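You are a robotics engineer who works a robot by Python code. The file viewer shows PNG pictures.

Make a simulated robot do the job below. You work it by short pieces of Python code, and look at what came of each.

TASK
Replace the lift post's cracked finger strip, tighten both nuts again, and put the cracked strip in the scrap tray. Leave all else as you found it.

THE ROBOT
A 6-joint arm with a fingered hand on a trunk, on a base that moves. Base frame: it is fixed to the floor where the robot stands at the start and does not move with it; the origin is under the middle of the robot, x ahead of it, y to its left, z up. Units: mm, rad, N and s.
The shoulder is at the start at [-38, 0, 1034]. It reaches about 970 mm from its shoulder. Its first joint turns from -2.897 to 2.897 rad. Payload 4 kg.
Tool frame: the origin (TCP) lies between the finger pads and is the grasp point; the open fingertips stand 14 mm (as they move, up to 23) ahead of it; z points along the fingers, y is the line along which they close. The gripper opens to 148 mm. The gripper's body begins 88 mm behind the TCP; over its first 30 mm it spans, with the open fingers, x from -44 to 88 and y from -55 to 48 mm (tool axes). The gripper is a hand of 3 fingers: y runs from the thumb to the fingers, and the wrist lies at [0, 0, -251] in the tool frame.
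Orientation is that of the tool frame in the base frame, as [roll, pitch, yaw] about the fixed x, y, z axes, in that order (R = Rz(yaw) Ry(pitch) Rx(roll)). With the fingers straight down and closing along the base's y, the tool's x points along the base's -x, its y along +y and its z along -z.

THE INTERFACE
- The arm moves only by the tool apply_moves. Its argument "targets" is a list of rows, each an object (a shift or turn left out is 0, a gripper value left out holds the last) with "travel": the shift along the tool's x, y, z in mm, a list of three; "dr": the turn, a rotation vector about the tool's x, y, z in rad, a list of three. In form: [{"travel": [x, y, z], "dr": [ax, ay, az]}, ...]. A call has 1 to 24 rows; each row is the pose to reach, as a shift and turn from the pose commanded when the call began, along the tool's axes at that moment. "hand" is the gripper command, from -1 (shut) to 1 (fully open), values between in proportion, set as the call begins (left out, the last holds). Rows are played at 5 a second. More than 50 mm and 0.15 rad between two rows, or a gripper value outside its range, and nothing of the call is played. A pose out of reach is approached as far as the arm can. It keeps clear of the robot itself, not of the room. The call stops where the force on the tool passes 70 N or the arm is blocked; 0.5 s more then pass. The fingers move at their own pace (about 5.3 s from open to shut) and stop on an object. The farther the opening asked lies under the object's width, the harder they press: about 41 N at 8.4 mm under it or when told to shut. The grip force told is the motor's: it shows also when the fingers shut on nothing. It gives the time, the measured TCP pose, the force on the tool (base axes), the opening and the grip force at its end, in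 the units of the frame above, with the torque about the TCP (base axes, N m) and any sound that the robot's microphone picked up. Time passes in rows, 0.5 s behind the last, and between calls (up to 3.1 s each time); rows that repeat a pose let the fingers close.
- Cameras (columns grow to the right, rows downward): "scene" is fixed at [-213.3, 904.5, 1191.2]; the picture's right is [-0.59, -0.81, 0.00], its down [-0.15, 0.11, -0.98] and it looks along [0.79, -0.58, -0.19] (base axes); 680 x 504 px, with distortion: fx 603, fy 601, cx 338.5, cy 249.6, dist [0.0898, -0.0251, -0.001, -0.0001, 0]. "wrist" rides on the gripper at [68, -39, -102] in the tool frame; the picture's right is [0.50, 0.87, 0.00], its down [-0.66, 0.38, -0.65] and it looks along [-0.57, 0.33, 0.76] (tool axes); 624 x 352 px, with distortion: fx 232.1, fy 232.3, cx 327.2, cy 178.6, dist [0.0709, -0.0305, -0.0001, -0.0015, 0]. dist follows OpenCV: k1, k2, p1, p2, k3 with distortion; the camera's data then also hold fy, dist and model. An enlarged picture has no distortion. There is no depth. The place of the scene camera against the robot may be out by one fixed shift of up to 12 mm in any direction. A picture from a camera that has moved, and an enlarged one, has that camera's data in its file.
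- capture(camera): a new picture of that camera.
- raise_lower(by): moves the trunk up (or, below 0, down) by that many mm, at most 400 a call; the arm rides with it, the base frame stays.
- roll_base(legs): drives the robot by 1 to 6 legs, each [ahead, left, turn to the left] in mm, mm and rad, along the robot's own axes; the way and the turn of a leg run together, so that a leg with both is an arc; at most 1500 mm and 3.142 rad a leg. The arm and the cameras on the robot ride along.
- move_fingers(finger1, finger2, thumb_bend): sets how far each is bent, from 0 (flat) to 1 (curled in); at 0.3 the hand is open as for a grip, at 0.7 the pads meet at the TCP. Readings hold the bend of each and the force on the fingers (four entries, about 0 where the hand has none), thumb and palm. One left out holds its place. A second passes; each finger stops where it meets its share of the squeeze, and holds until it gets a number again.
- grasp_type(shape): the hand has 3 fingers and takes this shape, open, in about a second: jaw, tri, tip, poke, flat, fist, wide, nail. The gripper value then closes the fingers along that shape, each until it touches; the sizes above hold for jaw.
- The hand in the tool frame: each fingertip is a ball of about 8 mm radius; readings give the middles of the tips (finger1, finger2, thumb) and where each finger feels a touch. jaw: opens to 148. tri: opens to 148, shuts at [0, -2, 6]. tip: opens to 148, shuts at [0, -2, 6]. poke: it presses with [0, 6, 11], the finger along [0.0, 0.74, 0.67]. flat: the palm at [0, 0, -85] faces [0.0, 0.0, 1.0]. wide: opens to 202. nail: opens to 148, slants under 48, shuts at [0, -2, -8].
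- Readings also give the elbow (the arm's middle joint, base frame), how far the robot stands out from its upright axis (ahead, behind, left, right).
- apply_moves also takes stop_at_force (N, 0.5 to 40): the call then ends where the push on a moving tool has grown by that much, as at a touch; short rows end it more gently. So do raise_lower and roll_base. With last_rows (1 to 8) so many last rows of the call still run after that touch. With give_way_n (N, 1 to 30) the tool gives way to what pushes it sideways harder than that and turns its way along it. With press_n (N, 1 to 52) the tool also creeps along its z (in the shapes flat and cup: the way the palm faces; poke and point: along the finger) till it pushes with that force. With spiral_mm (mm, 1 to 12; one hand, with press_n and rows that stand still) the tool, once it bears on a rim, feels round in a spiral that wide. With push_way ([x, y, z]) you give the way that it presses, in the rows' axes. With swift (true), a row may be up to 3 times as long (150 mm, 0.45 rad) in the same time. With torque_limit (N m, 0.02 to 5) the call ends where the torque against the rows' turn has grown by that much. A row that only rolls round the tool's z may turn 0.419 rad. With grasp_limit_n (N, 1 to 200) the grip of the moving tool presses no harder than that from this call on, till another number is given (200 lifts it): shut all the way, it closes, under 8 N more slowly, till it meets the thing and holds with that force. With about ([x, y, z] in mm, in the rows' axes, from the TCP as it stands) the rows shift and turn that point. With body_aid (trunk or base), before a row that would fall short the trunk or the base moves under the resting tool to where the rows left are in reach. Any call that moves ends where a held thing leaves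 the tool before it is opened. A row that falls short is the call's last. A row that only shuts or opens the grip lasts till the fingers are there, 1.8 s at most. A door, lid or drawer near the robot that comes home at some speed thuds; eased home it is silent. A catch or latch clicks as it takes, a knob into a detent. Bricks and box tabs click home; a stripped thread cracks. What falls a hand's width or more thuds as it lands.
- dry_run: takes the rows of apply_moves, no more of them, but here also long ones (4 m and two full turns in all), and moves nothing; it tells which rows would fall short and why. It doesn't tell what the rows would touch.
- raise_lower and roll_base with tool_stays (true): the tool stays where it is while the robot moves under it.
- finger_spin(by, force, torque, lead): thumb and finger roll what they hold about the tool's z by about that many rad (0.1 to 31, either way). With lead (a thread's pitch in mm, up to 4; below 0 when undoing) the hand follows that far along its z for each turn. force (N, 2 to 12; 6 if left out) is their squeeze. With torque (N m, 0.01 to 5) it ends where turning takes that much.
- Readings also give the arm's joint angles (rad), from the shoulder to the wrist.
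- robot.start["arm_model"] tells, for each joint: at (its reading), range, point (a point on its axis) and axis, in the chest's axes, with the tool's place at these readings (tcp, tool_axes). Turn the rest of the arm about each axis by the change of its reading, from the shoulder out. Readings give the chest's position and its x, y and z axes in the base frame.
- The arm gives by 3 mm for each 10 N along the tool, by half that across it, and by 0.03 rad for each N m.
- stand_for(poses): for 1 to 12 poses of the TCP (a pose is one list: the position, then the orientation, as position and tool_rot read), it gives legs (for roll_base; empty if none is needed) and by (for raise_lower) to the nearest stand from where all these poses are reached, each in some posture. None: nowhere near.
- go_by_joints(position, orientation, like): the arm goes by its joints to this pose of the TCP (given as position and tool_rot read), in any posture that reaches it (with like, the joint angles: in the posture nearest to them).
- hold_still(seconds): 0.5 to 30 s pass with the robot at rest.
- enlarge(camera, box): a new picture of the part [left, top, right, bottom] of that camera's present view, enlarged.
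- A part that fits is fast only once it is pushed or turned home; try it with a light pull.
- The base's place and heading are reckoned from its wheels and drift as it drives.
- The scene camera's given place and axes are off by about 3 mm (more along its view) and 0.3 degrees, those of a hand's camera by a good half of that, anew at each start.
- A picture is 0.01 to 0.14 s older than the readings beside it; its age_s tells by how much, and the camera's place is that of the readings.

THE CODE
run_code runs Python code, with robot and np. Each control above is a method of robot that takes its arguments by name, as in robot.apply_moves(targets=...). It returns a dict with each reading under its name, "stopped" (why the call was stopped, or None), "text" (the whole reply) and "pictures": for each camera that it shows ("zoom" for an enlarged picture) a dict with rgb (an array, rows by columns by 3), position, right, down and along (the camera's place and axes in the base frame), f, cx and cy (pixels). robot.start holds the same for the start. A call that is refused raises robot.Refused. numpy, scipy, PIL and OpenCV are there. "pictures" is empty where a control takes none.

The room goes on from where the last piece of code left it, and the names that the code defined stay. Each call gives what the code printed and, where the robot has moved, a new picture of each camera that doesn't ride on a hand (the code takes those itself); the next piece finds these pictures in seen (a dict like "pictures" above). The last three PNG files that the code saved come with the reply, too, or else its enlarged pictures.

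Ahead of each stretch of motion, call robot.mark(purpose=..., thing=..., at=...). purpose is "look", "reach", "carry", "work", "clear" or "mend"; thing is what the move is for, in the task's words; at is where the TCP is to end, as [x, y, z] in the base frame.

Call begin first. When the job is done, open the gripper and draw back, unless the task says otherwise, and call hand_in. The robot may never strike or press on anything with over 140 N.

Request:
begin()

```text
The code runs in /workdir/runs/start0.
time_s: 0.0
position: [376.1, -122.5, 1079.4]
tool_rot: [-3.141, 0.0, -3.139]
contact_force: [0.8, -0.2, 0.1]
torque: [0.01, -0.01, -0.01]
gripper_width: 148.1
grasp_force: 0.0
shape: jaw
bend: [0.3, 0.3, 0.3]
finger forces: [0.0, 0.1, 0.0, 0.1, 0.0, 0.1]
fingertips: [[70.7, 40.4, 5.9], [-70.9, 41.3, 5.3], [0.0, -82.1, 6.6]]
joint angles: [0.333, -0.03, 0.0, 1.733, 0.063, 1.264, -1.918]
elbow: [58.0, -8.9, 1397.2]
trunk travel left (down, up): [-184.0, 133.0]
robot x, y, heading: [-1.7, 5.2, -0.004]
stands out: [460.0, 312.0, 333.0, 260.0]
chest position: [-67.1, -0.0, 1039.0]
chest axes: [[0.9829, 0.0, -0.1843], [0.0, 1.0, 0.0], [0.1843, 0.0, 0.9829]]
at 0 s; pictures: scene
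```

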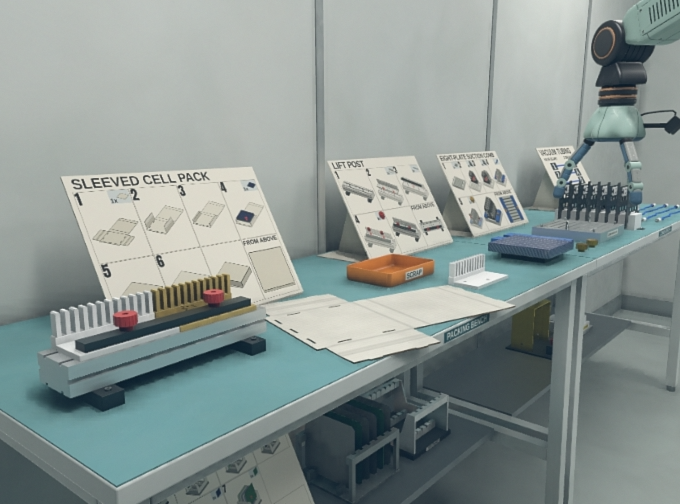

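```python
from PIL import Image
import cv2
print(robot.start.keys())
print(robot.start['arm_model'])
def save(p,name):
    Image.fromarray(p['rgb']).save(name)
r=robot.enlarge(camera='scene',box=[20,250,290,430]); save(r['pictures']['zoom'],'a.png'); print({k:v for k,v in r['pictures']['zoom'].items() if k!='rgb'}, r['pictures']['zoom']['rgb'].shape)
z1=r['pictures']['zoom']
r=robot.enlarge(camera='scene',box=[320,145,460,265]); save(r['pictures']['zoom'],'b.png')
r=robot.enlarge(camera='scene',box=[335,230,525,320]); save(r['pictures']['zoom'],'c.png'); z3=r['pictures']['zoom']
```

```text
dict_keys(['stopped', 'text', 'time_s', 'position', 'tool_rot', 'contact_force', 'torque', 'gripper_width', 'grasp_force', 'shape', 'bend', 'finger forces', 'fingertips', 'joint angles', 'elbow', 'trunk travel left (down, up)', 'robot x, y, heading', 'stands out', 'chest position', 'chest axes', 'pictures', 'arm_model'])
{'at': [0.33266, -0.03037, 0.0, 1.73311, 0.06301, 1.26397, -1.91724], 'range': [[-2.86234, 2.86234], [-1.46608, 2.05949], [0.0, 0.0], [0.03491, 2.56563], [-2.86234, 2.86234], [-2.00713, 2.00713], [-3.00197, 3.00197]], 'point': [[30.0, 0.0, -167.5], [30.0, 0.0, 0.0], [26.8, 1.1, 112.3], [55.2, -8.7, 375.4], [163.5, -46.1, 398.5], [383.7, -122.2, 367.6], [396.6, -122.2, 298.8]], 'axis': [[0.0, 0.0, -1.0], [0.3265, 0.9452, 0.0], [0.0, 0.0, 0.0], [0.3265, 0.9452, 0.0], [0.937, -0.3237, -0.1316], [0.3337, 0.9406, 0.0624], [0.1842, -0.0001, -0.9829]], 'slides': [False, False, False, False, False, False, False], 'tcp': [429.9, -122.2, 121.2], 'tool_axes': [[-0.9829, -0.0001, -0.1842], [-0.0001, 1.0, -0.0002], [0.1842, -0.0001, -0.9829]]}
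{'position': array([-213.3,  904.5, 1191.2]), 'right': array([-0.5933, -0.805 ,  0.    ]), 'down': array([-0.1516,  0.1117, -0.9821]), 'along': array([ 0.7906, -0.5827, -0.1883]), 'f': 1556.6, 'cx': 804.1, 'cy': 20.9, 'age_s': 0.1} (507, 680, 3)
at 0 s; pictures: a.png, b.png, c.png
```

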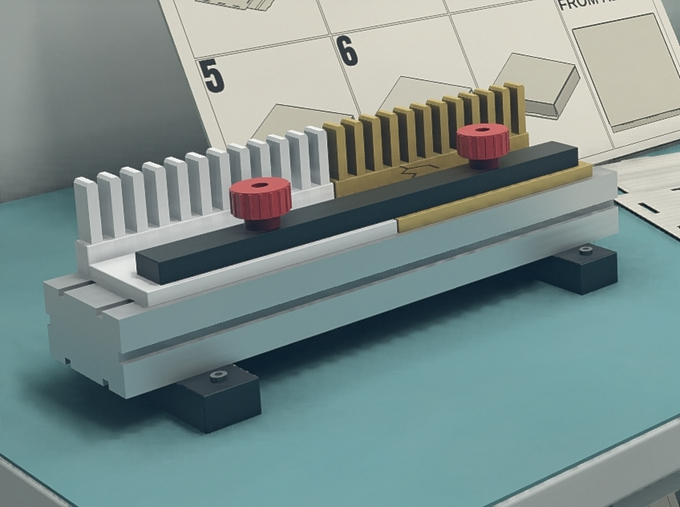

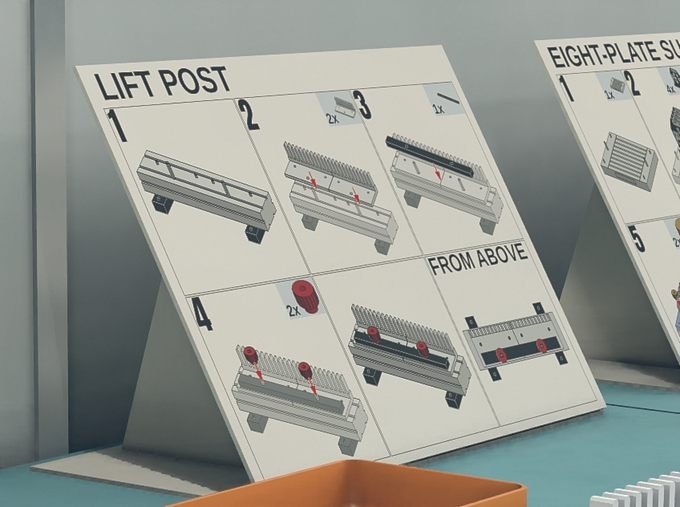

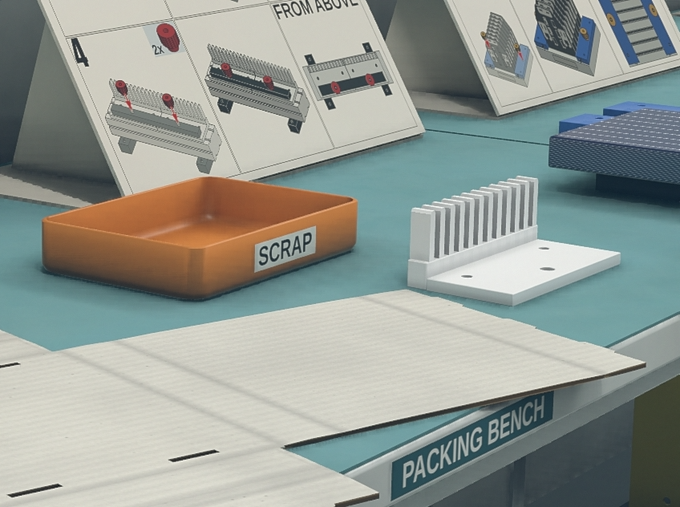

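```python
r=robot.enlarge(camera='scene',box=[335,160,440,210]); save(r['pictures']['zoom'],'a.png')
r=robot.enlarge(camera='scene',box=[355,200,450,255]); save(r['pictures']['zoom'],'b.png')
r=robot.capture(camera='wrist'); w0=r['pictures']['wrist']; save(w0,'c.png'); print({k:v for k,v in w0.items() if k!='rgb'})
```

```text
{'position': array([ 309.9, -161.4, 1180.7]), 'right': array([-5.006e-01,  8.657e-01, -2.000e-04]), 'down': array([0.6552, 0.379 , 0.6534]), 'along': array([ 0.5657,  0.327 , -0.757 ]), 'f': 232.1, 'cx': 327.2, 'cy': 178.6, 'fy': 232.3, 'dist': array([ 0.0709, -0.0305, -0.0001, -0.0015,  0.    ]), 'model': 'radial', 'age_s': 0.078}
at 0 s; pictures: a.png, b.png, c.png
```

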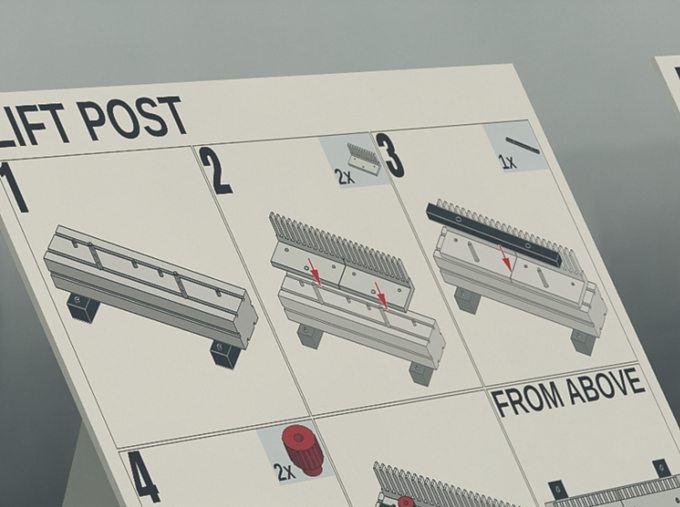

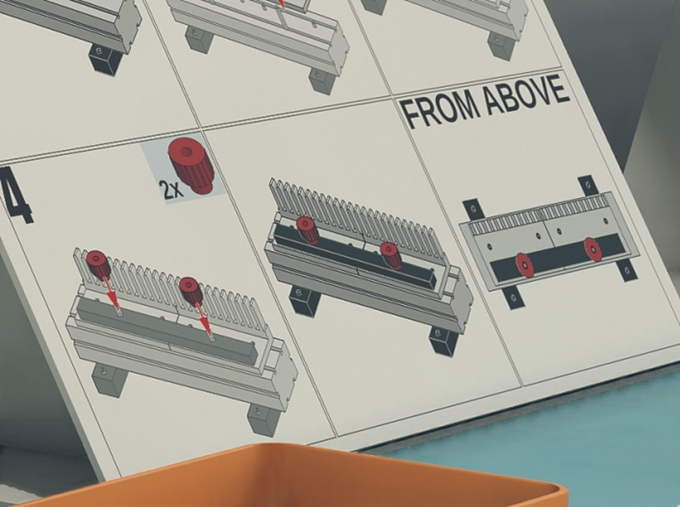

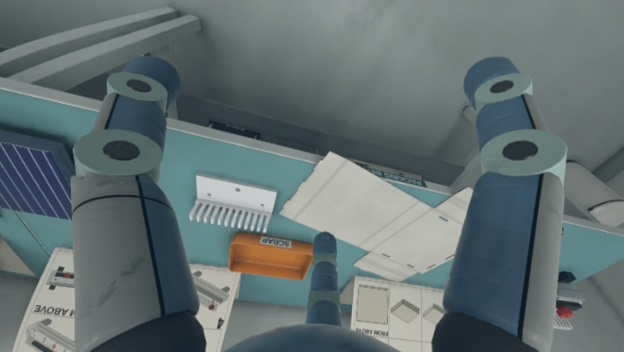

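```python
from scipy.spatial.transform import Rotation as Rot
def ray(p,u,v):
    fx=p['f']; fy=p.get('fy',fx)
    if 'dist' in p and p['dist'] is not None:
        K=np.array([[fx,0,p['cx']],[0,fy,p['cy']],[0,0,1.]])
        x,y=cv2.undistortPoints(np.array([[[u,v]]],float),K,np.array(p['dist'],float))[0,0]
    else:
        x=(u-p['cx'])/fx; y=(v-p['cy'])/fy
    d=np.array(p['along'])+x*np.array(p['right'])+y*np.array(p['down'])
    return np.array(p['position'],float), d/np.linalg.norm(d)
def proj(p,X):
    X=np.atleast_2d(np.array(X,float))-np.array(p['position'])
    c=np.stack([X@np.array(p['right']),X@np.array(p['down']),X@np.array(p['along'])],1)
    fx=p['f']; fy=p.get('fy',fx)
    K=np.array([[fx,0,p['cx']],[0,fy,p['cy']],[0,0,1.]])
    d=np.array(p['dist'],float) if p.get('dist') is not None else np.zeros(5)
    return cv2.projectPoints(c,np.zeros(3),np.zeros(3),K,d)[0][:,0]
def onz(p,u,v,z):
    o,d=ray(p,u,v); return o+d*(z-o[2])/d[2]
def tri(*obs):
    A=np.zeros((3,3));b=np.zeros(3);rs=[]
    for p,u,v in obs:
        o,d=ray(p,u,v); M=np.eye(3)-np.outer(d,d); A+=M;b+=M@o; rs.append((o,M))
    X=np.linalg.solve(A,b)
    return X,[round(float(np.linalg.norm(M@(X-o))),2) for o,M in rs]
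def zoom(cam,box,name=None):
    p=robot.enlarge(camera=cam,box=[int(b) for b in box])['pictures']['zoom']
    if name: save(p,name)
    return p
np.set_printoptions(precision=3,suppress=True)
wz1=zoom('wrist',[180,160,320,290],'a.png')
wz2=zoom('wrist',[530,260,624,340],'b.png')
sz2=zoom('scene',[435,240,520,300],'c.png')
print(wz1['rgb'].shape)
```

```text
(350, 624, 3)
at 0 s; pictures: a.png, b.png, c.png
```

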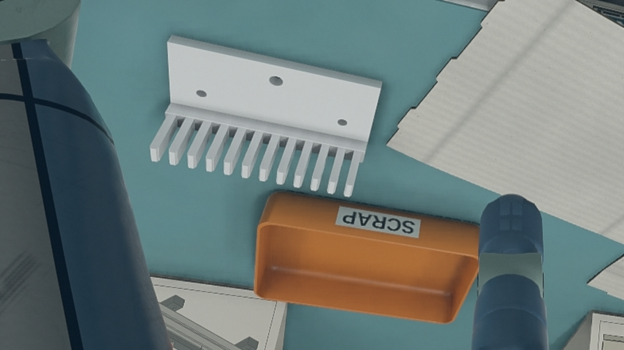

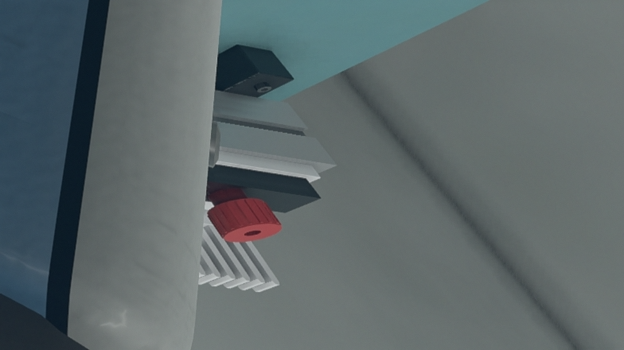

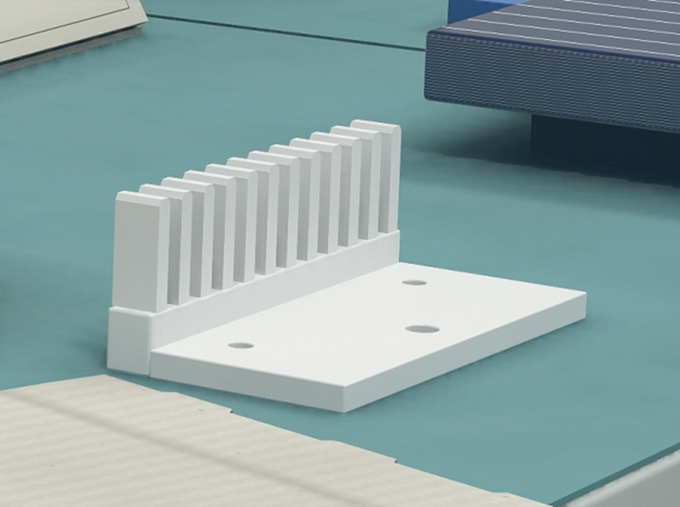

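```python
for a,b in [((241,345.5),(342,122.5)),((422,329),(276,81)),((414,282.5),(201,93.5)),((344,386),(381,87)),((586,292),(168,41))]:
    print(tri((sz2,*a),(wz1,*b)))
print('nut',tri((z1,260,185),(wz2,252,232)))
print('bar corner',tri((z1,157,262),(wz2,320,198)))
print('foot screw',tri((z1,218,375),(wz2,264,89)))
print('beam corner',tri((z1,120,320),(wz2,336,166)))
```

```text
(array([ 672.818, -100.132,  865.725]), [2.56, 2.56])
(array([ 654.692, -153.951,  866.352]), [2.45, 2.45])
(array([ 692.904, -195.96 ,  866.539]), [2.57, 2.57])
(array([625.716, -88.733, 865.34 ]), [3.07, 3.07])
(array([ 654.005, -224.769,  867.049]), [2.75, 2.75])
nut (array([572.106, 672.205, 954.827]), [2.88, 2.88])
bar corner (array([547.126, 730.705, 932.86 ]), [2.88, 2.88])
foot screw (array([529.429, 710.967, 876.34 ]), [2.52, 2.52])
beam corner (array([534.192, 752.257, 913.261]), [2.15, 2.15])
at 0 s; pictures: none, as the robot has not moved
```

```python
sc=robot.start['pictures']['scene']; print({k:v for k,v in sc.items() if k!='rgb'})
for n,uv in dict(corner=(117,487),edge=(515,298),edge2=(660,232),left=(0,411),back=(0,327),back2=(310,257)).items(): print(n,onz(sc,*uv,858))
print('nutL',onz(z1,260,185,955),'nutR',onz(z1,483,128.5,955))
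for n,uv in dict(bFL=(157,262),bBL=(136,251),bFR=(578,148),bBR=(553,141)).items(): print(n,onz(z1,*uv,933))
for n,uv in dict(FL=(120,320),BL=(43,281),FR=(618,172)).items(): print(n,onz(z1,*uv,913))
for n,uv in dict(FL=(195,247),BL=(43,218),FR=(357,200),BR=(207,177)).items(): print('tray',n,onz(z3,*uv,890))
za=zoom('scene',[35,285,170,385],'a.png')
zb=zoom('scene',[145,265,280,365],'b.png')
Image.fromarray(sc['rgb']).resize((1360,1008),Image.LANCZOS).save('c.png')
```

```text
{'position': array([-213.3,  904.5, 1191.2]), 'right': array([-0.593, -0.805,  0.   ]), 'down': array([-0.152,  0.112, -0.982]), 'along': array([ 0.791, -0.583, -0.188]), 'f': 603.0, 'cx': 338.5, 'cy': 249.6, 'fy': 601.0, 'dist': array([ 0.09 , -0.025, -0.001, -0.   ,  0.   ]), 'model': 'radial', 'age_s': 0.1}
corner [341.119 757.672 858.   ]
edge [ 543.482 -103.804  858.   ]
edge2 [  795.086 -1183.998   858.   ]
left [591.432 818.82  858.   ]
back [957.72  767.675 858.   ]
back2 [1144.773    1.159  858.   ]
nutL [581.495 670.156 955.   ] nutR [618.795 527.483 955.   ]
bFL [555.621 729.481 933.   ]
bBL [578.65  733.636 933.   ]
bFR [617.969 465.351 933.   ]
bBR [641.855 470.157 933.   ]
FL [541.005 751.418 913.   ]
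BL [619.84  769.956 913.   ]
FR [617.296 437.995 913.   ]
tray FL [762.28   47.267 890.   ]
tray BL [883.265  71.916 890.   ]
tray FR [ 803.018 -132.488  890.   ]
tray BR [ 922.619 -103.837  890.   ]
at 0 s; pictures: a.png, b.png, c.png
```

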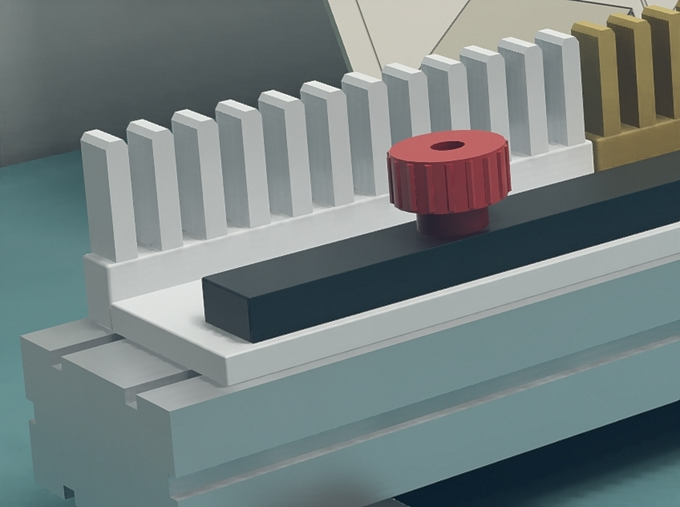

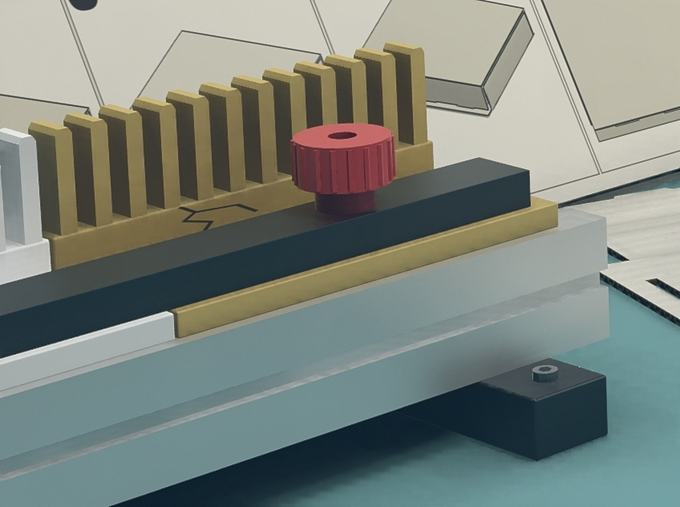

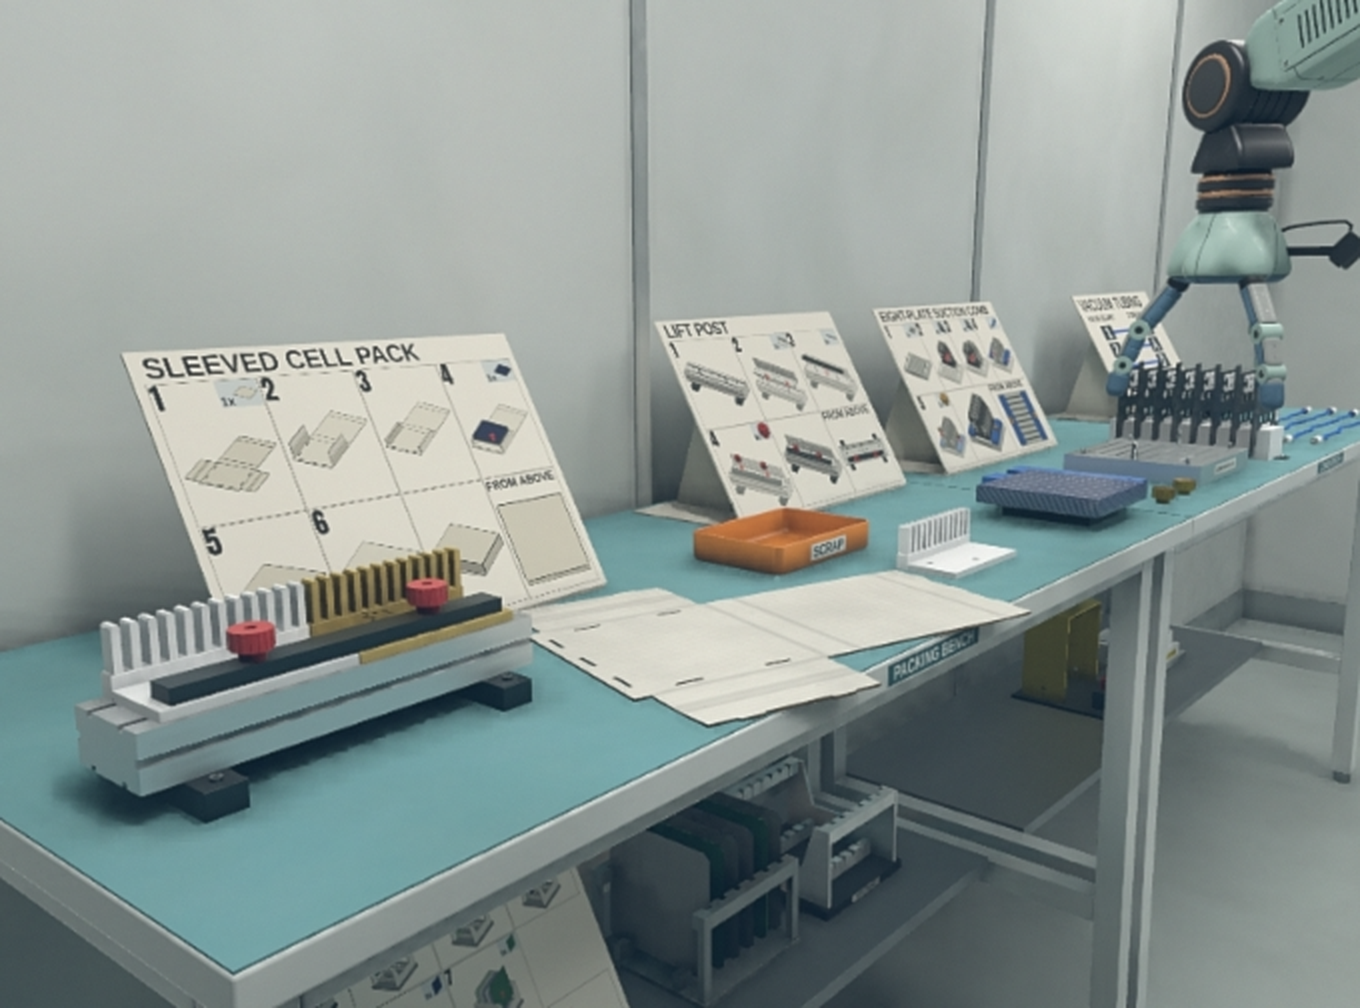

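```python
zh=zoom('scene',[530,90,680,220],'a.png')
TH=0.230
N=np.array([np.cos(TH),np.sin(TH),0]); L=np.array([-np.sin(TH),np.cos(TH),0]); Z=np.array([0,0,1.])
def B(a,b,z): return a*N+b*L+z*Z
def toB(X): X=np.array(X); return np.array([X@N,X@L,X[...,2]]).T
def pose(X,yaw): return [float(x) for x in X]+[np.pi,0,float(yaw)]
for yaw in [np.pi+TH, np.pi/2+TH, -np.pi/2+TH]:
    print('yaw',yaw)
    for ps in [[B(715,524,945),B(715,380,945),B(760,380,1020),B(560,450,865)],
           [B(715,524,945),B(715,380,945),B(760,380,1020),B(814,-220,920),B(650,-299,890)],
           [B(814,-220,920),B(814,-220,1000),B(650,-299,890)]]:
        r=robot.stand_for(poses=[pose(p,yaw) for p in ps]); print(r['text'])
zu=zoom('scene',[280,280,680,504],'b.png')
```

```text
yaw 3.371592653589793
legs: [[225.0, 300.0, 0.0]]
by: 0.0
legs: [[375.0, 225.0, 0.0]]
by: 0.0
legs: [[300.0, 0.0, 0.0]]
by: 100.0
yaw 1.8007963267948965
legs: [[225.0, 300.0, 0.0]]
by: 0.0
legs: [[375.0, 225.0, 0.0]]
by: 0.0
legs: [[300.0, 0.0, 0.0]]
by: 100.0
yaw -1.3407963267948966
legs: [[225.0, 300.0, 0.0]]
by: 0.0
legs: [[375.0, 225.0, 0.0]]
by: 0.0
legs: [[300.0, 0.0, 0.0]]
by: 100.0
at 0 s; pictures: scene, a.png, b.png
```

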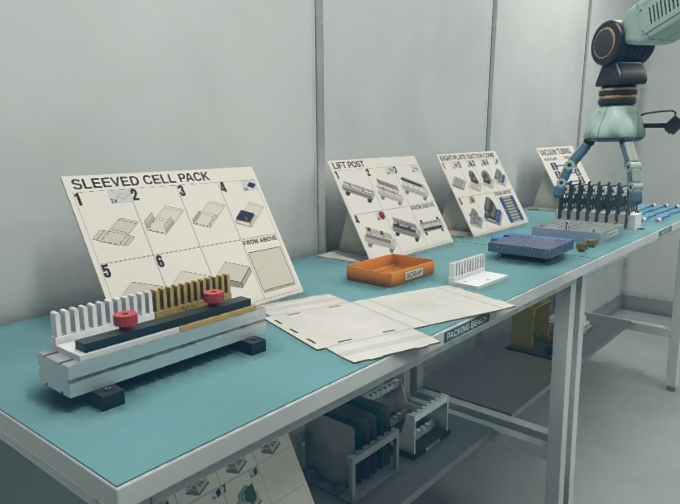

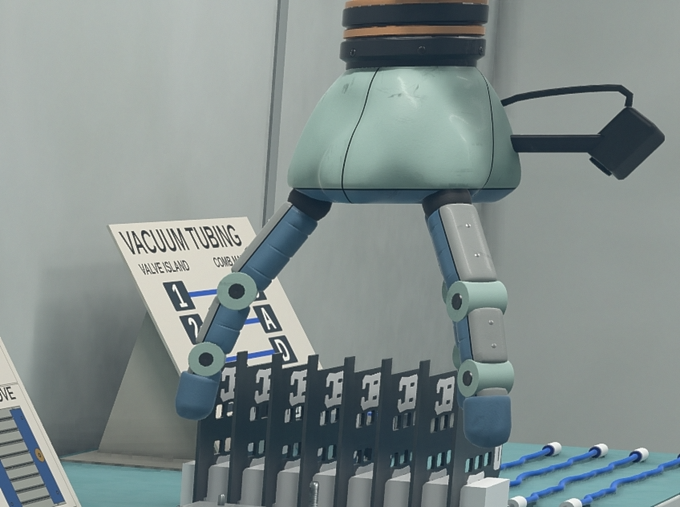

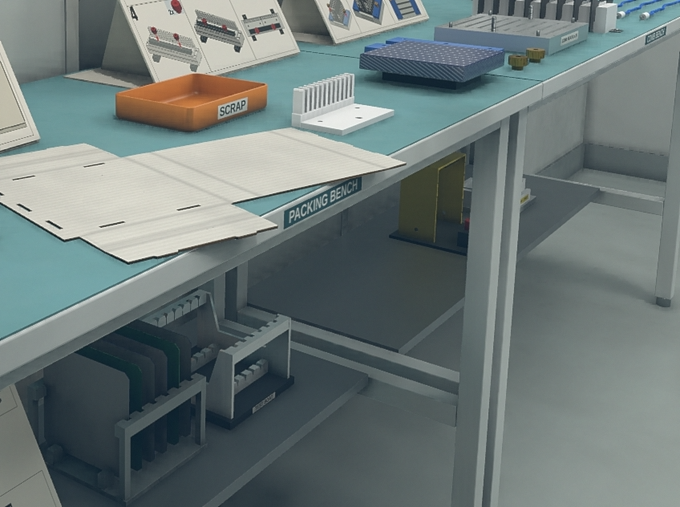

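```python
st=robot.start
def Rof(r): return Rot.from_euler('xyz',r['tool_rot']).as_matrix()
R0=Rof(st); P0=np.array(st['position'])
for z in [870,945,1030]:
  for x in [560,600,640,680]:
    d=R0.T@(np.array([x,0,z])-P0)
    r=robot.dry_run(targets=[dict(travel=d.tolist())]); print(x,z,r['text'].replace('\n',' | '))
def ona(p,u,v,a):
    o,d=ray(p,u,v); return o+d*(a-o@N)/(d@N)
def onb(p,u,v,b):
    o,d=ray(p,u,v); return o+d*(b-o@L)/(d@L)
leg=ona(zu,500,140,520); print(toB(leg))
print(toB(onb(zu,457,380,toB(leg)[1])),toB(onb(zu,368,375,toB(leg)[1])))
print(st['text'])
```

```text
560 870 every row is in reach | fingertips at the last pose, as now bent (base frame): [[491.0, 41.0, 864.0], [633.0, 41.0, 864.0], [562.0, -82.0, 864.0]]
600 870 every row is in reach | fingertips at the last pose, as now bent (base frame): [[531.0, 41.0, 864.0], [673.0, 41.0, 864.0], [602.0, -82.0, 864.0]]
640 870 every row is in reach | fingertips at the last pose, as now bent (base frame): [[571.0, 41.0, 864.0], [713.0, 41.0, 864.0], [642.0, -82.0, 864.0]]
680 870 every row is in reach | fingertips at the last pose, as now bent (base frame): [[611.0, 41.0, 864.0], [753.0, 41.0, 864.0], [682.0, -82.0, 864.0]]
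560 945 every row is in reach | fingertips at the last pose, as now bent (base frame): [[491.0, 41.0, 939.0], [633.0, 41.0, 939.0], [562.0, -82.0, 939.0]]
600 945 every row is in reach | fingertips at the last pose, as now bent (base frame): [[531.0, 41.0, 939.0], [673.0, 41.0, 939.0], [602.0, -82.0, 939.0]]
640 945 every row is in reach | fingertips at the last pose, as now bent (base frame): [[571.0, 41.0, 939.0], [713.0, 41.0, 939.0], [642.0, -82.0, 939.0]]
680 945 would fall short: row 1 (row 1: the arm is stretched; short by 18.0 mm and 0.0 rad; the last pose is in reach with the trunk moved by 50.0 mm; with body_aid the robot looks for a place from which the rows are in reach) | fingertips at the last pose, as now bent (base frame): [[611.0, 41.0, 939.0], [753.0, 41.0, 939.0], [682.0, -82.0, 939.0]]
560 1030 every row is in reach | fingertips at the last pose, as now bent (base frame): [[491.0, 41.0, 1024.0], [633.0, 41.0, 1024.0], [562.0, -82.0, 1024.0]]
600 1030 every row is in reach | fingertips at the last pose, as now bent (base frame): [[531.0, 41.0, 1024.0], [673.0, 41.0, 1024.0], [602.0, -82.0, 1024.0]]
640 1030 every row is in reach | fingertips at the last pose, as now bent (base frame): [[571.0, 41.0, 1024.0], [713.0, 41.0, 1024.0], [642.0, -82.0, 1024.0]]
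680 1030 would fall short: row 1 (row 1: the arm is stretched; short by 45.0 mm and 0.0 rad; the last pose is in reach with the trunk moved by 100.0 mm; with body_aid the robot looks for a place from which the rows are in reach) | fingertips at the last pose, as now bent (base frame): [[611.0, 40.0, 1024.0], [753.0, 40.0, 1024.0], [682.0, -83.0, 1024.0]]
[ 520.    -586.948  794.237]
[ 558.889 -586.948  399.666] [ 707.657 -586.948  358.33 ]
time_s: 0.0
position: [376.1, -122.5, 1079.4]
tool_rot: [-3.141, 0.0, -3.139]
contact_force: [0.8, -0.2, 0.1]
torque: [0.01, -0.01, -0.01]
gripper_width: 148.1
grasp_force: 0.0
shape: jaw
bend: [0.3, 0.3, 0.3]
finger forces: [0.0, 0.1, 0.0, 0.1, 0.0, 0.1]
fingertips: [[70.7, 40.4, 5.9], [-70.9, 41.3, 5.3], [0.0, -82.1, 6.6]]
joint angles: [0.333, -0.03, 0.0, 1.733, 0.063, 1.264, -1.918]
elbow: [58.0, -8.9, 1397.2]
trunk travel left (down, up): [-184.0, 133.0]
robot x, y, heading: [-1.7, 5.2, -0.004]
stands out: [460.0, 312.0, 333.0, 260.0]
chest position: [-67.1, -0.0, 1039.0]
chest axes: [[0.9829, 0.0, -0.1843], [0.0, 1.0, 0.0], [0.1843, 0.0, 0.9829]]
at 0 s; pictures: scene
```

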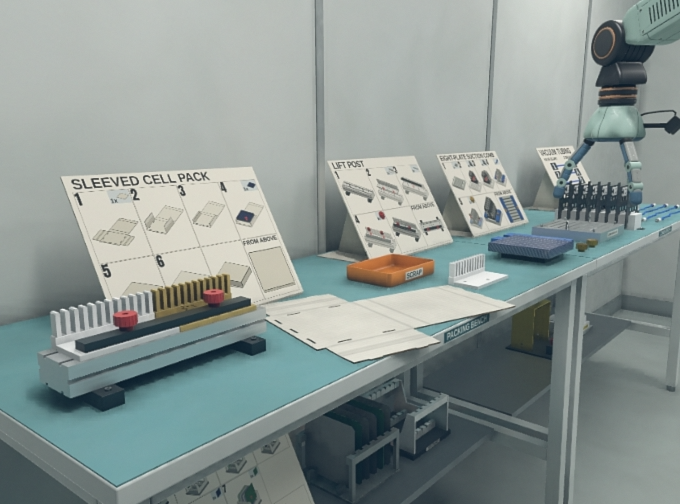

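```python
S={'r':robot.start}
def show(r,keys=('stopped','time_s','position','tool_rot','contact_force','torque','gripper_width','grasp_force','finger forces','fingertips','joint angles')):
    S['r']=r
    print('; '.join(f"{k}={r.get(k)}" for k in keys)); print('  bench',toB(r['position']))
def leg_to(X,head):
    x,y,h=S['r']['robot x, y, heading']; th=head-h
    d=np.array([[np.cos(h),np.sin(h)],[-np.sin(h),np.cos(h)]])@(np.array(X[:2])-[x,y])
    if abs(th)>1e-4:
        M=np.array([[np.sin(th),-(1-np.cos(th))],[1-np.cos(th),np.sin(th)]])/th; d=np.linalg.solve(M,d)
    return [float(d[0]),float(d[1]),float(th)]
robot.mark(purpose='reach',thing='lift post nut',at=B(576,0,1079).tolist())
r=robot.roll_base(legs=[leg_to(B(200,120,0),TH)]); S['r']=r; print(r['text'])
w1=robot.capture(camera='wrist')['pictures']['wrist']; save(w1,'a.png')
```

```text
time_s: 2.1
position: [560.4, 124.8, 1078.9]
tool_rot: [-3.141, 0.0, -2.911]
contact_force: [0.3, -0.6, 0.4]
torque: [-0.04, 0.01, 0.0]
gripper_width: 148.1
grasp_force: 0.1
shape: jaw
bend: [0.3, 0.3, 0.3]
finger forces: [0.0, 0.0, 0.1, 0.0, 0.1, 0.0]
fingertips: [[70.7, 40.4, 5.9], [-70.9, 41.3, 5.3], [0.0, -82.1, 6.6]]
joint angles: [0.333, -0.03, 0.0, 1.733, 0.063, 1.264, -1.918]
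elbow: [221.8, 157.5, 1397.1]
trunk travel left (down, up): [-184.0, 133.0]
robot x, y, heading: [163.6, 156.8, 0.226]
stands out: [460.0, 311.0, 334.0, 260.0]
chest position: [99.0, 140.4, 1038.2]
chest axes: [[0.9567, 0.2249, -0.1845], [-0.2289, 0.9735, -0.0001], [0.1796, 0.0424, 0.9828]]
at 2 s; pictures: scene, a.png
```

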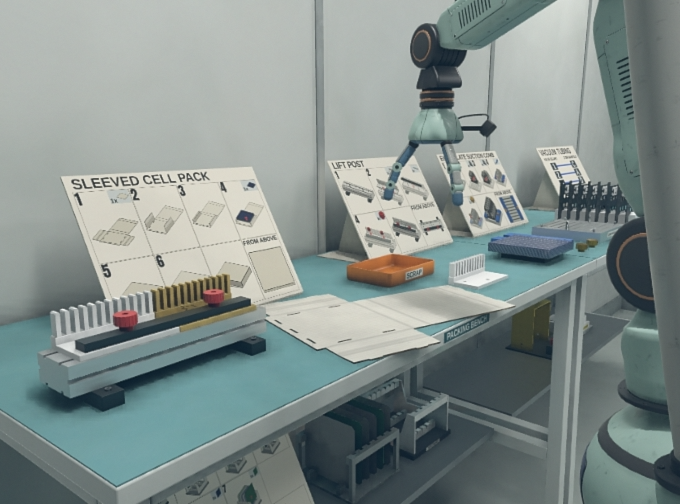

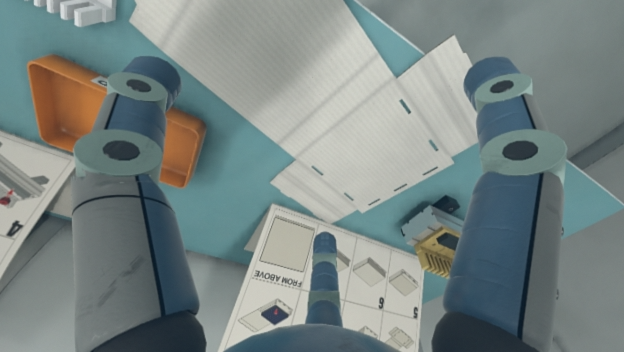

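```python
print('torso front',toB(onb(seen['scene'],583,490,116)),toB(onb(seen['scene'],607,260,116)))
robot.mark(purpose='reach',thing='lift post nut',at=B(672,-6,1079).tolist())
r=robot.roll_base(legs=[[98,0,0]]); S['r']=r; print(r['text'])
w2=robot.capture(camera='wrist')['pictures']['wrist']; save(w2,'a.png')
w2z=zoom('wrist',[10,0,230,170],'b.png')
def Rdown(yaw): return Rot.from_euler('xyz',[np.pi,0,yaw]).as_matrix()
def rel(X,R,P0=None,R0=None):
    if P0 is None: P0=np.array(S['r']['position']); R0=Rof(S['r'])
    return dict(travel=(R0.T@(np.array(X)-P0)).tolist(),dr=Rot.from_matrix(R0.T@R).as_rotvec().tolist())
Y0=np.pi/2+TH
for p in [B(715,524,1030),B(715,524,945),B(765,380,1040),B(814,-220,1000),B(814,-220,910),B(660,-299,900),B(590,480,875)]:
    print(toB(p),robot.dry_run(targets=[rel(p,Rdown(Y0))])['text'].split('\n')[0])
```

```text
torso front [245.469 116.    700.587] [ 236.586  116.    1029.054]
time_s: 3.6
position: [657.1, 148.4, 1078.8]
tool_rot: [3.142, 0.0, -2.907]
contact_force: [-0.6, 0.5, 0.8]
torque: [-0.01, -0.01, 0.01]
gripper_width: 148.1
grasp_force: 0.1
shape: jaw
bend: [0.3, 0.3, 0.3]
finger forces: [0.1, 0.0, 0.1, 0.0, 0.0, 0.0]
fingertips: [[70.7, 40.4, 5.9], [-70.9, 41.3, 5.3], [0.0, -82.1, 6.6]]
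joint angles: [0.333, -0.03, 0.0, 1.733, 0.063, 1.264, -1.918]
elbow: [317.4, 181.8, 1396.1]
trunk travel left (down, up): [-184.0, 133.0]
robot x, y, heading: [260.7, 176.6, 0.235]
stands out: [461.0, 311.0, 333.0, 260.0]
chest position: [196.7, 163.3, 1039.4]
chest axes: [[0.9561, 0.2274, -0.1849], [-0.2314, 0.9729, 0.0], [0.1798, 0.0428, 0.9828]]
[ 715.  524. 1030.] every row is in reach
[715. 524. 945.] every row is in reach
[ 765.  380. 1040.] every row is in reach
[ 814. -220. 1000.] every row is in reach
[ 814. -220.  910.] every row is in reach
[ 660. -299.  900.] every row is in reach
[590. 480. 875.] every row is in reach
at 4 s; pictures: scene, a.png, b.png
```

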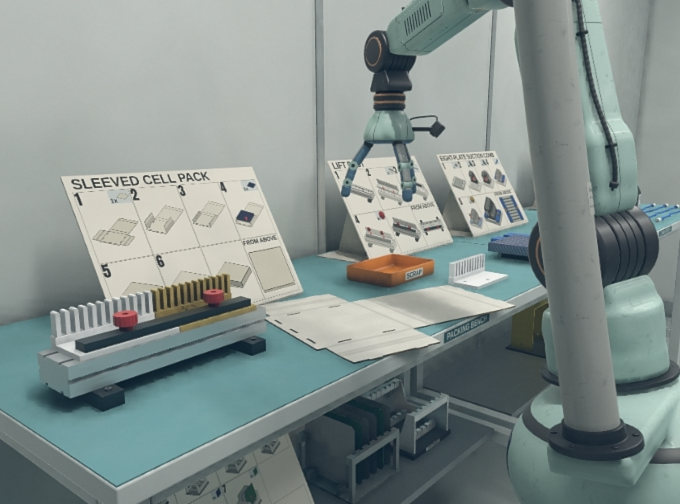

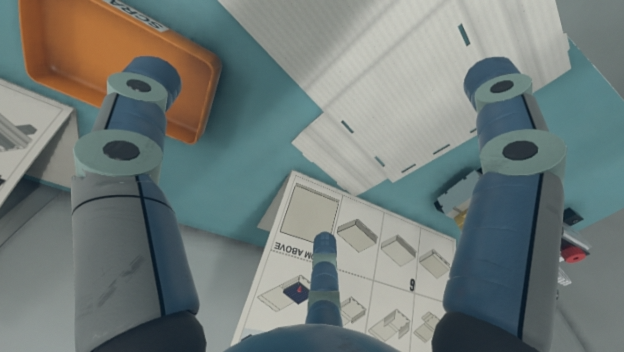

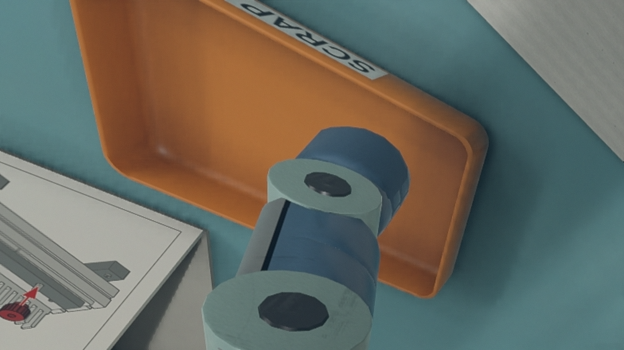

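```python
from scipy.spatial.transform import Slerp
def hv(w): return float(np.clip(2*w/148-1,-1,1))
def cur(): return np.array(S['r']['position'],float),Rof(S['r'])
def plan(pts,R1=None,step=40,rstep=0.12,blend=25,rspan=(0,1),P0=None,R0=None,nmin=2):
    if P0 is None: P0,R0=cur()
    if R1 is None: R1=R0
    W=[P0]+[np.array(p,float) for p in pts]
    path=[W[0]]
    for i in range(1,len(W)-1):
        a,b,c=W[i-1],W[i],W[i+1]
        la,lc=np.linalg.norm(a-b),np.linalg.norm(c-b)
        p=b+(a-b)/la*min(blend,la*.5); q=b+(c-b)/lc*min(blend,lc*.5)
        for t in np.linspace(0,1,12): path.append((1-t)**2*p+2*t*(1-t)*b+t*t*q)
    path.append(W[-1]); path=np.array(path)
    s=np.r_[0,np.cumsum(np.linalg.norm(np.diff(path,axis=0),axis=1)+1e-9)]
    rv=Rot.from_matrix(R0.T@R1).as_rotvec()
    def prof(n):
        t=(np.arange(n)+.5)/n; v=np.minimum(1,np.minimum(t,1-t)/0.25+0.15); return np.cumsum(v)/v.sum()
    for n in range(nmin,25):
        u=prof(n); ur=np.clip((u-rspan[0])/(rspan[1]-rspan[0]),0,1)
        if np.diff(np.r_[0,u]).max()*s[-1]<=step and np.diff(np.r_[0,ur]).max()*np.linalg.norm(rv)<=rstep: break
    rows=[]
    for a,b in zip(u,ur):
        X=np.array([np.interp(a*s[-1],s,path[:,k]) for k in range(3)])
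        rows.append(dict(travel=(R0.T@(X-P0)).tolist(),dr=(rv*b).tolist()))
    return rows
def go(pts,R1=None,step=40,rstep=0.12,blend=25,rspan=(0,1),nmin=2,extra=0,**kw):
    rows=plan(pts,R1,step,rstep,blend,rspan,nmin=nmin)
    rows+= [rows[-1]]*extra
    r=robot.apply_moves(targets=rows,**kw); show(r)
    return r
def wrist(name=None):
    p=robot.capture(camera='wrist')['pictures']['wrist']
    if name: Image.fromarray(p['rgb']).resize((1248,704),Image.LANCZOS).save(name)
    return p
T=B(715,378,1035)
robot.mark(purpose='reach',thing='right nut',at=T.tolist())
show(robot.grasp_type(shape='tip'))
r=go([T],Rdown(Y0),hand=hv(52))
print(r['pictures'].keys())
w3=wrist('a.png')
```

```text
stopped=None; time_s=4.5; position=[657.0, 148.3, 1079.1]; tool_rot=[3.142, 0.0, -2.907]; contact_force=[0.9, 0.4, -0.6]; torque=[-0.01, -0.02, -0.02]; gripper_width=148.1; grasp_force=0.1; finger forces=[0.0, 0.0, 0.0, 0.1, 0.0, 0.1]; fingertips=[[70.7, 40.4, 5.9], [-70.9, 41.3, 5.3], [0.0, -82.1, 6.6]]; joint angles=[0.333, -0.03, 0.0, 1.733, 0.063, 1.264, -1.918]
  bench [ 673.508   -5.387 1079.1  ]
stopped=None; time_s=8.1; position=[609.7, 530.9, 1034.9]; tool_rot=[-3.138, -0.001, 1.803]; contact_force=[-0.4, -0.9, 0.5]; torque=[-0.01, 0.02, 0.0]; gripper_width=51.1; grasp_force=0.0; finger forces=[0.0, 0.0, 0.0, 0.0, 0.1, 0.0]; fingertips=[[28.9, 17.3, 5.6], [-29.3, 16.6, 5.9], [-0.4, -34.0, 5.9]]; joint angles=[-0.574, 0.267, 0.0, 1.468, -0.103, 1.257, 0.599]
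  bench [ 714.678  377.922 1034.9  ]
dict_keys([])
at 8 s; pictures: scene, a.png
```

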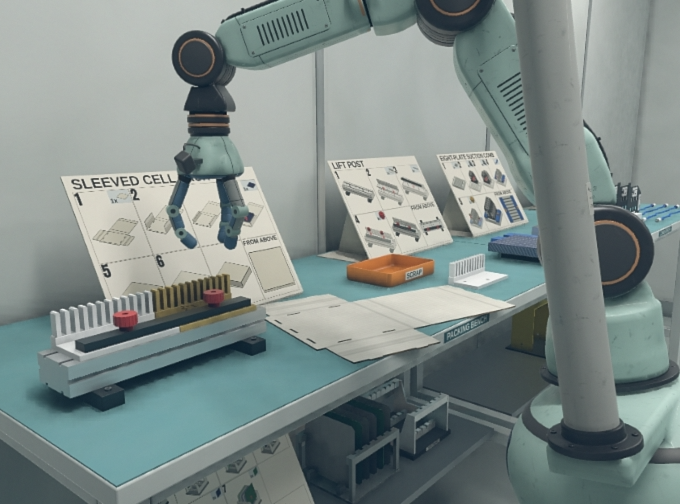

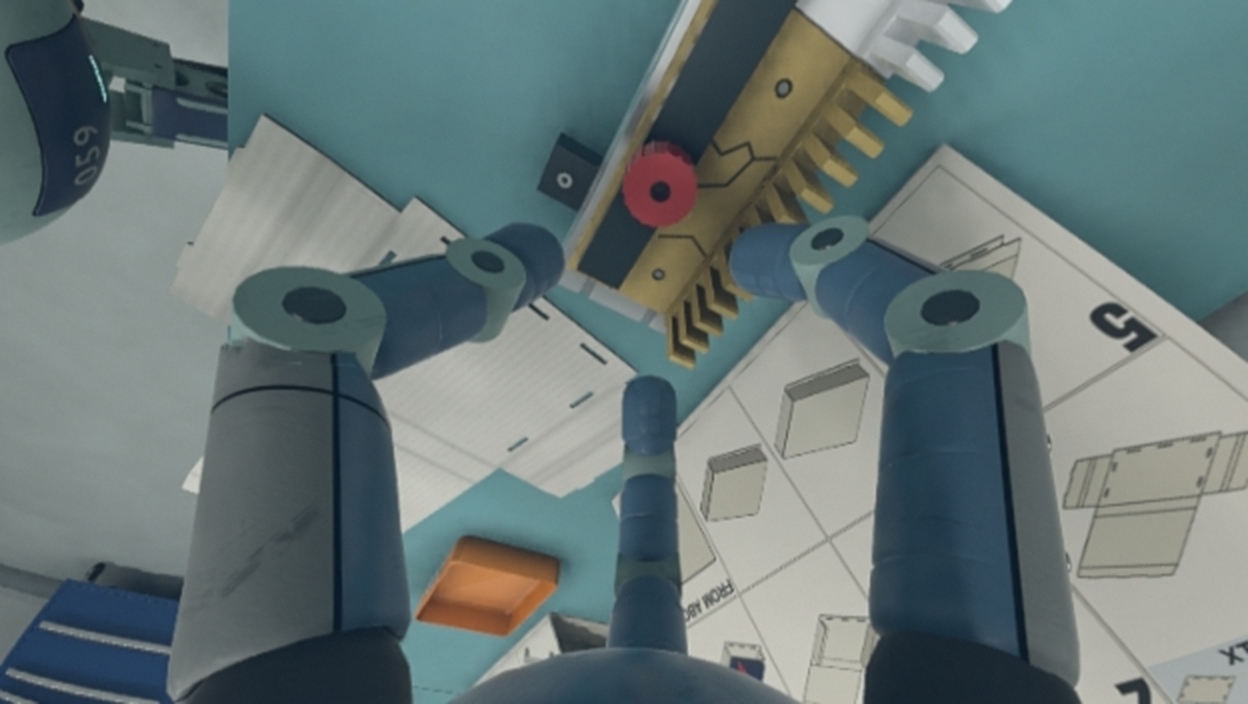

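```python
w3a=zoom('wrist',[260,10,440,190],'a.png')
w3b=zoom('wrist',[290,60,370,125],'b.png')
s3=zoom('scene',[140,180,290,330],'c.png')
r3=S['r']
```

```text
at 8 s; pictures: a.png, b.png, c.png
```

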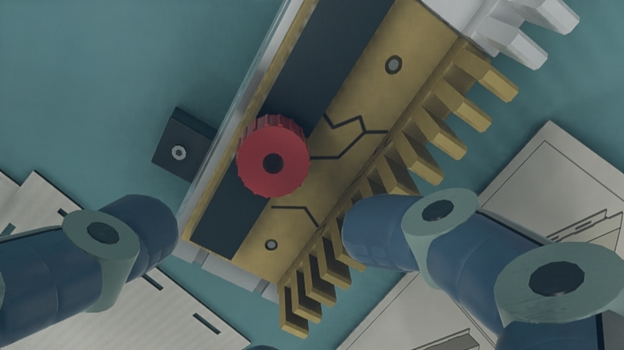

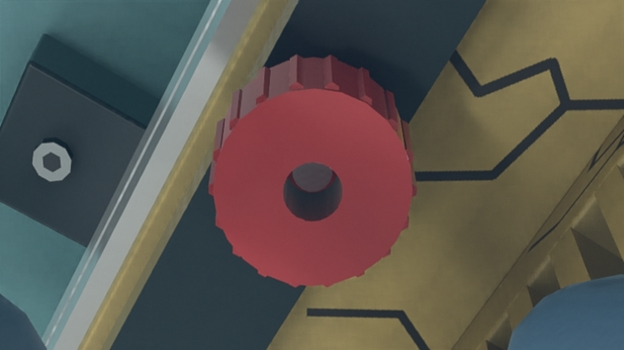

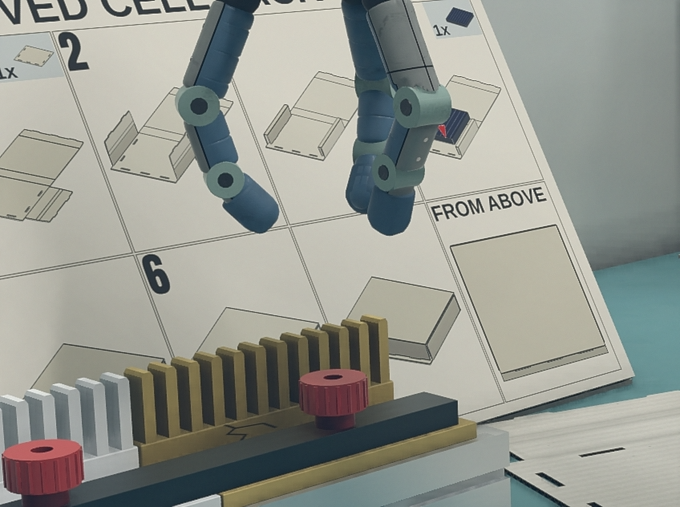

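```python
def tips(r): return np.array(r['position'])+np.array(r['fingertips'])@Rof(r).T
print(proj(s3,tips(r3)))
print(proj(w3a,tips(r3)))
def crop(p,box,k,name,marks=None):
    im=p['rgb'][box[1]:box[3],box[0]:box[2]]
    im=cv2.resize(im,None,fx=k,fy=k,interpolation=cv2.INTER_CUBIC).copy()
    if marks is not None:
        for u,v in marks:
            c=(int(round((u-box[0]+.5)*k-.5)),int(round((v-box[1]+.5)*k-.5))); cv2.drawMarker(im,c,(255,255,0),cv2.MARKER_CROSS,9,1)
    Image.fromarray(im).save(name)
crop(s3,[200,140,440,250],4,'a.png',proj(s3,tips(r3)))
crop(w3a,[60,150,500,330],2,'b.png',proj(w3a,tips(r3)))
for n,a,b in [('nut',(zb,342,135.5),(w3b,313,191.5)),('screw',(zb,545,369),(w3b,51,162)),('barFR',(zb,529,171),(w3a,189,241)),('barBR',(zb,479,158),(w3a,231,259.5))]:
    X,e=tri(a,b); print(n,toB(X),e)
```

```text
[[250.9   222.594]
 [357.579 205.872]
 [379.409 227.508]]
[[382.333 238.517]
 [268.457 370.522]
 [157.044 236.5  ]]
nut [710.353 384.711 958.53 ] [1.74, 1.74]
screw [677.691 337.201 880.394] [2.19, 2.19]
barFR [698.729 322.746 936.121] [1.99, 1.99]
barBR [721.304 323.86  936.569] [2.16, 2.16]
at 8 s; pictures: a.png, b.png
```

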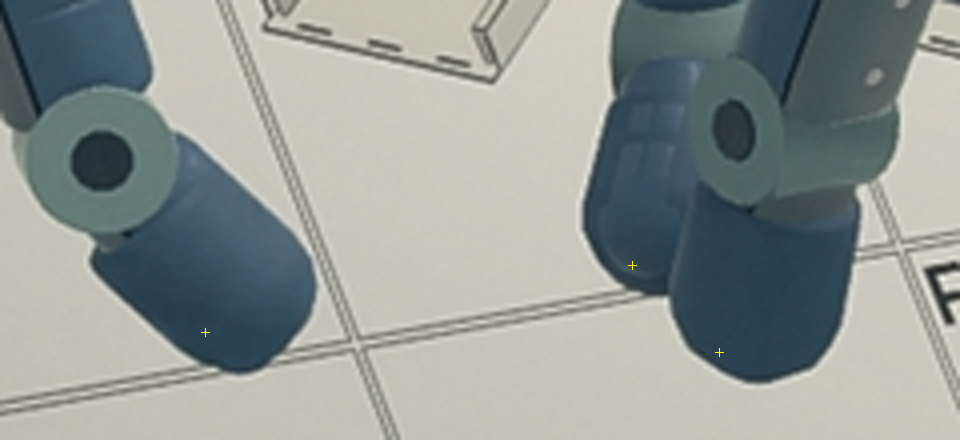

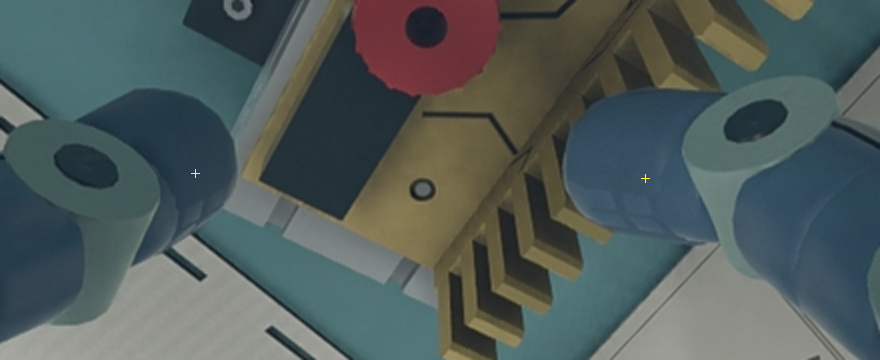

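```python
def shifted(p,d):
    q=dict(p); q['position']=np.array(p['position'])+d; return q
dW=2.4*np.array(w3['right']); dS=-3.5*np.array(sc['right'])+3.5*np.array(sc['down'])
print('cam in tool',Rof(r3).T@(w3['position']-np.array(r3['position'])),w3a['f'])
for n,a,b in [('nut',(zb,342,135.5),(w3b,313,191.5)),('screw',(zb,545,369),(w3b,51,162)),('barFR',(zb,529,171),(w3a,189,241)),('barBR',(zb,479,158),(w3a,231,259.5)),
  ('toothR',(zb,402,44),(w3a,295,333)),('toothL',(zb,48,123),(w3a,505,89)),('stripFR',(zb,557,202),(w3a,182,239))]:
    X,e=tri((shifted(a[0],dS),*a[1:]),(shifted(b[0],dW),*b[1:])); print(n,toB(X),e)
for uv in [(394,65),(271.5,245),(277,284),(460,35)]: print(toB(onz(shifted(w3a,dW),*uv,921)))
# finger profile in its own plane
P,R=cur(); d1=R@np.array([.866,.5,0]); nrm=np.cross(d1,Z)
for uv in [(225.5,180),(199,106),(223,205),(260,233),(279,212)]:
    o,d=ray(shifted(s3,dS),*uv); X=o+d*((P-o)@nrm)/(d@nrm); print(uv,(X-P)@d1,X[2]-P[2])
```

```text
cam in tool [  67.3    -39.451 -101.792] 463.8
nut [713.701 385.461 954.696] [0.81, 0.81]
screw [680.453 338.016 876.798] [0.99, 0.99]
barFR [701.839 323.173 932.633] [0.68, 0.68]
barBR [724.799 324.071 932.87 ] [0.94, 0.94]
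toothR [765.062 320.389 963.189] [0.62, 0.62]
toothL [767.108 450.238 962.789] [1.01, 1.01]
stripFR [699.297 314.907 921.036] [1.23, 1.23]
[742.948 435.459 921.   ]
[742.455 336.862 921.   ]
[757.993 316.658 921.   ]
[758.634 456.841 921.   ]
(225.5, 180) 47.135061831158545 10.503852680458294
(199, 106) 56.59912431049703 43.127303921202156
(223, 205) 48.71796249777446 -0.38832437243013374
(260, 233) 33.62670782732698 -13.716976732807666
(279, 212) 25.083856595662695 -4.9058739719587265
at 8 s; pictures: none, as the robot has not moved
```

```python
print('nut dia',np.linalg.norm(onz(w3b,211,190,954.7)-onz(w3b,415,190,954.7)),'hole',np.linalg.norm(onz(w3b,284,191,954.7)-onz(w3b,342,191,954.7)))
NR=B(713.6,385.5,0)
robot.mark(purpose='reach',thing='right nut',at=(NR+956*Z).tolist())
r4=go([NR+982*Z],Rdown(Y0),step=20,hand=hv(43))
w4=wrist()
u,v=proj(w4,NR+955*Z)[0]
w4b=zoom('wrist',[u-55,v-35,u+45,v+35],'b.png')
w4a=zoom('wrist',[200,20,480,240],'a.png')
s4=zoom('scene',[160,240,270,325],'c.png')
```

```text
nut dia 29.27535945933045 hole 8.327650579096808
stopped=None; time_s=9.4; position=[607.2, 539.3, 982.1]; tool_rot=[3.138, 0.0, 1.799]; contact_force=[-0.1, 0.6, -0.3]; torque=[0.02, 0.02, -0.01]; gripper_width=42.5; grasp_force=0.1; finger forces=[0.0, 0.0, 0.0, 0.1, 0.1, 0.0]; fingertips=[[24.8, 14.5, 6.3], [-25.4, 15.3, 6.1], [0.1, -30.0, 5.9]]; joint angles=[-0.578, 0.311, 0.0, 1.56, -0.113, 1.115, 0.627]
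  bench [714.159 386.67  982.1  ]
at 9 s; pictures: scene, b.png, a.png, c.png
```

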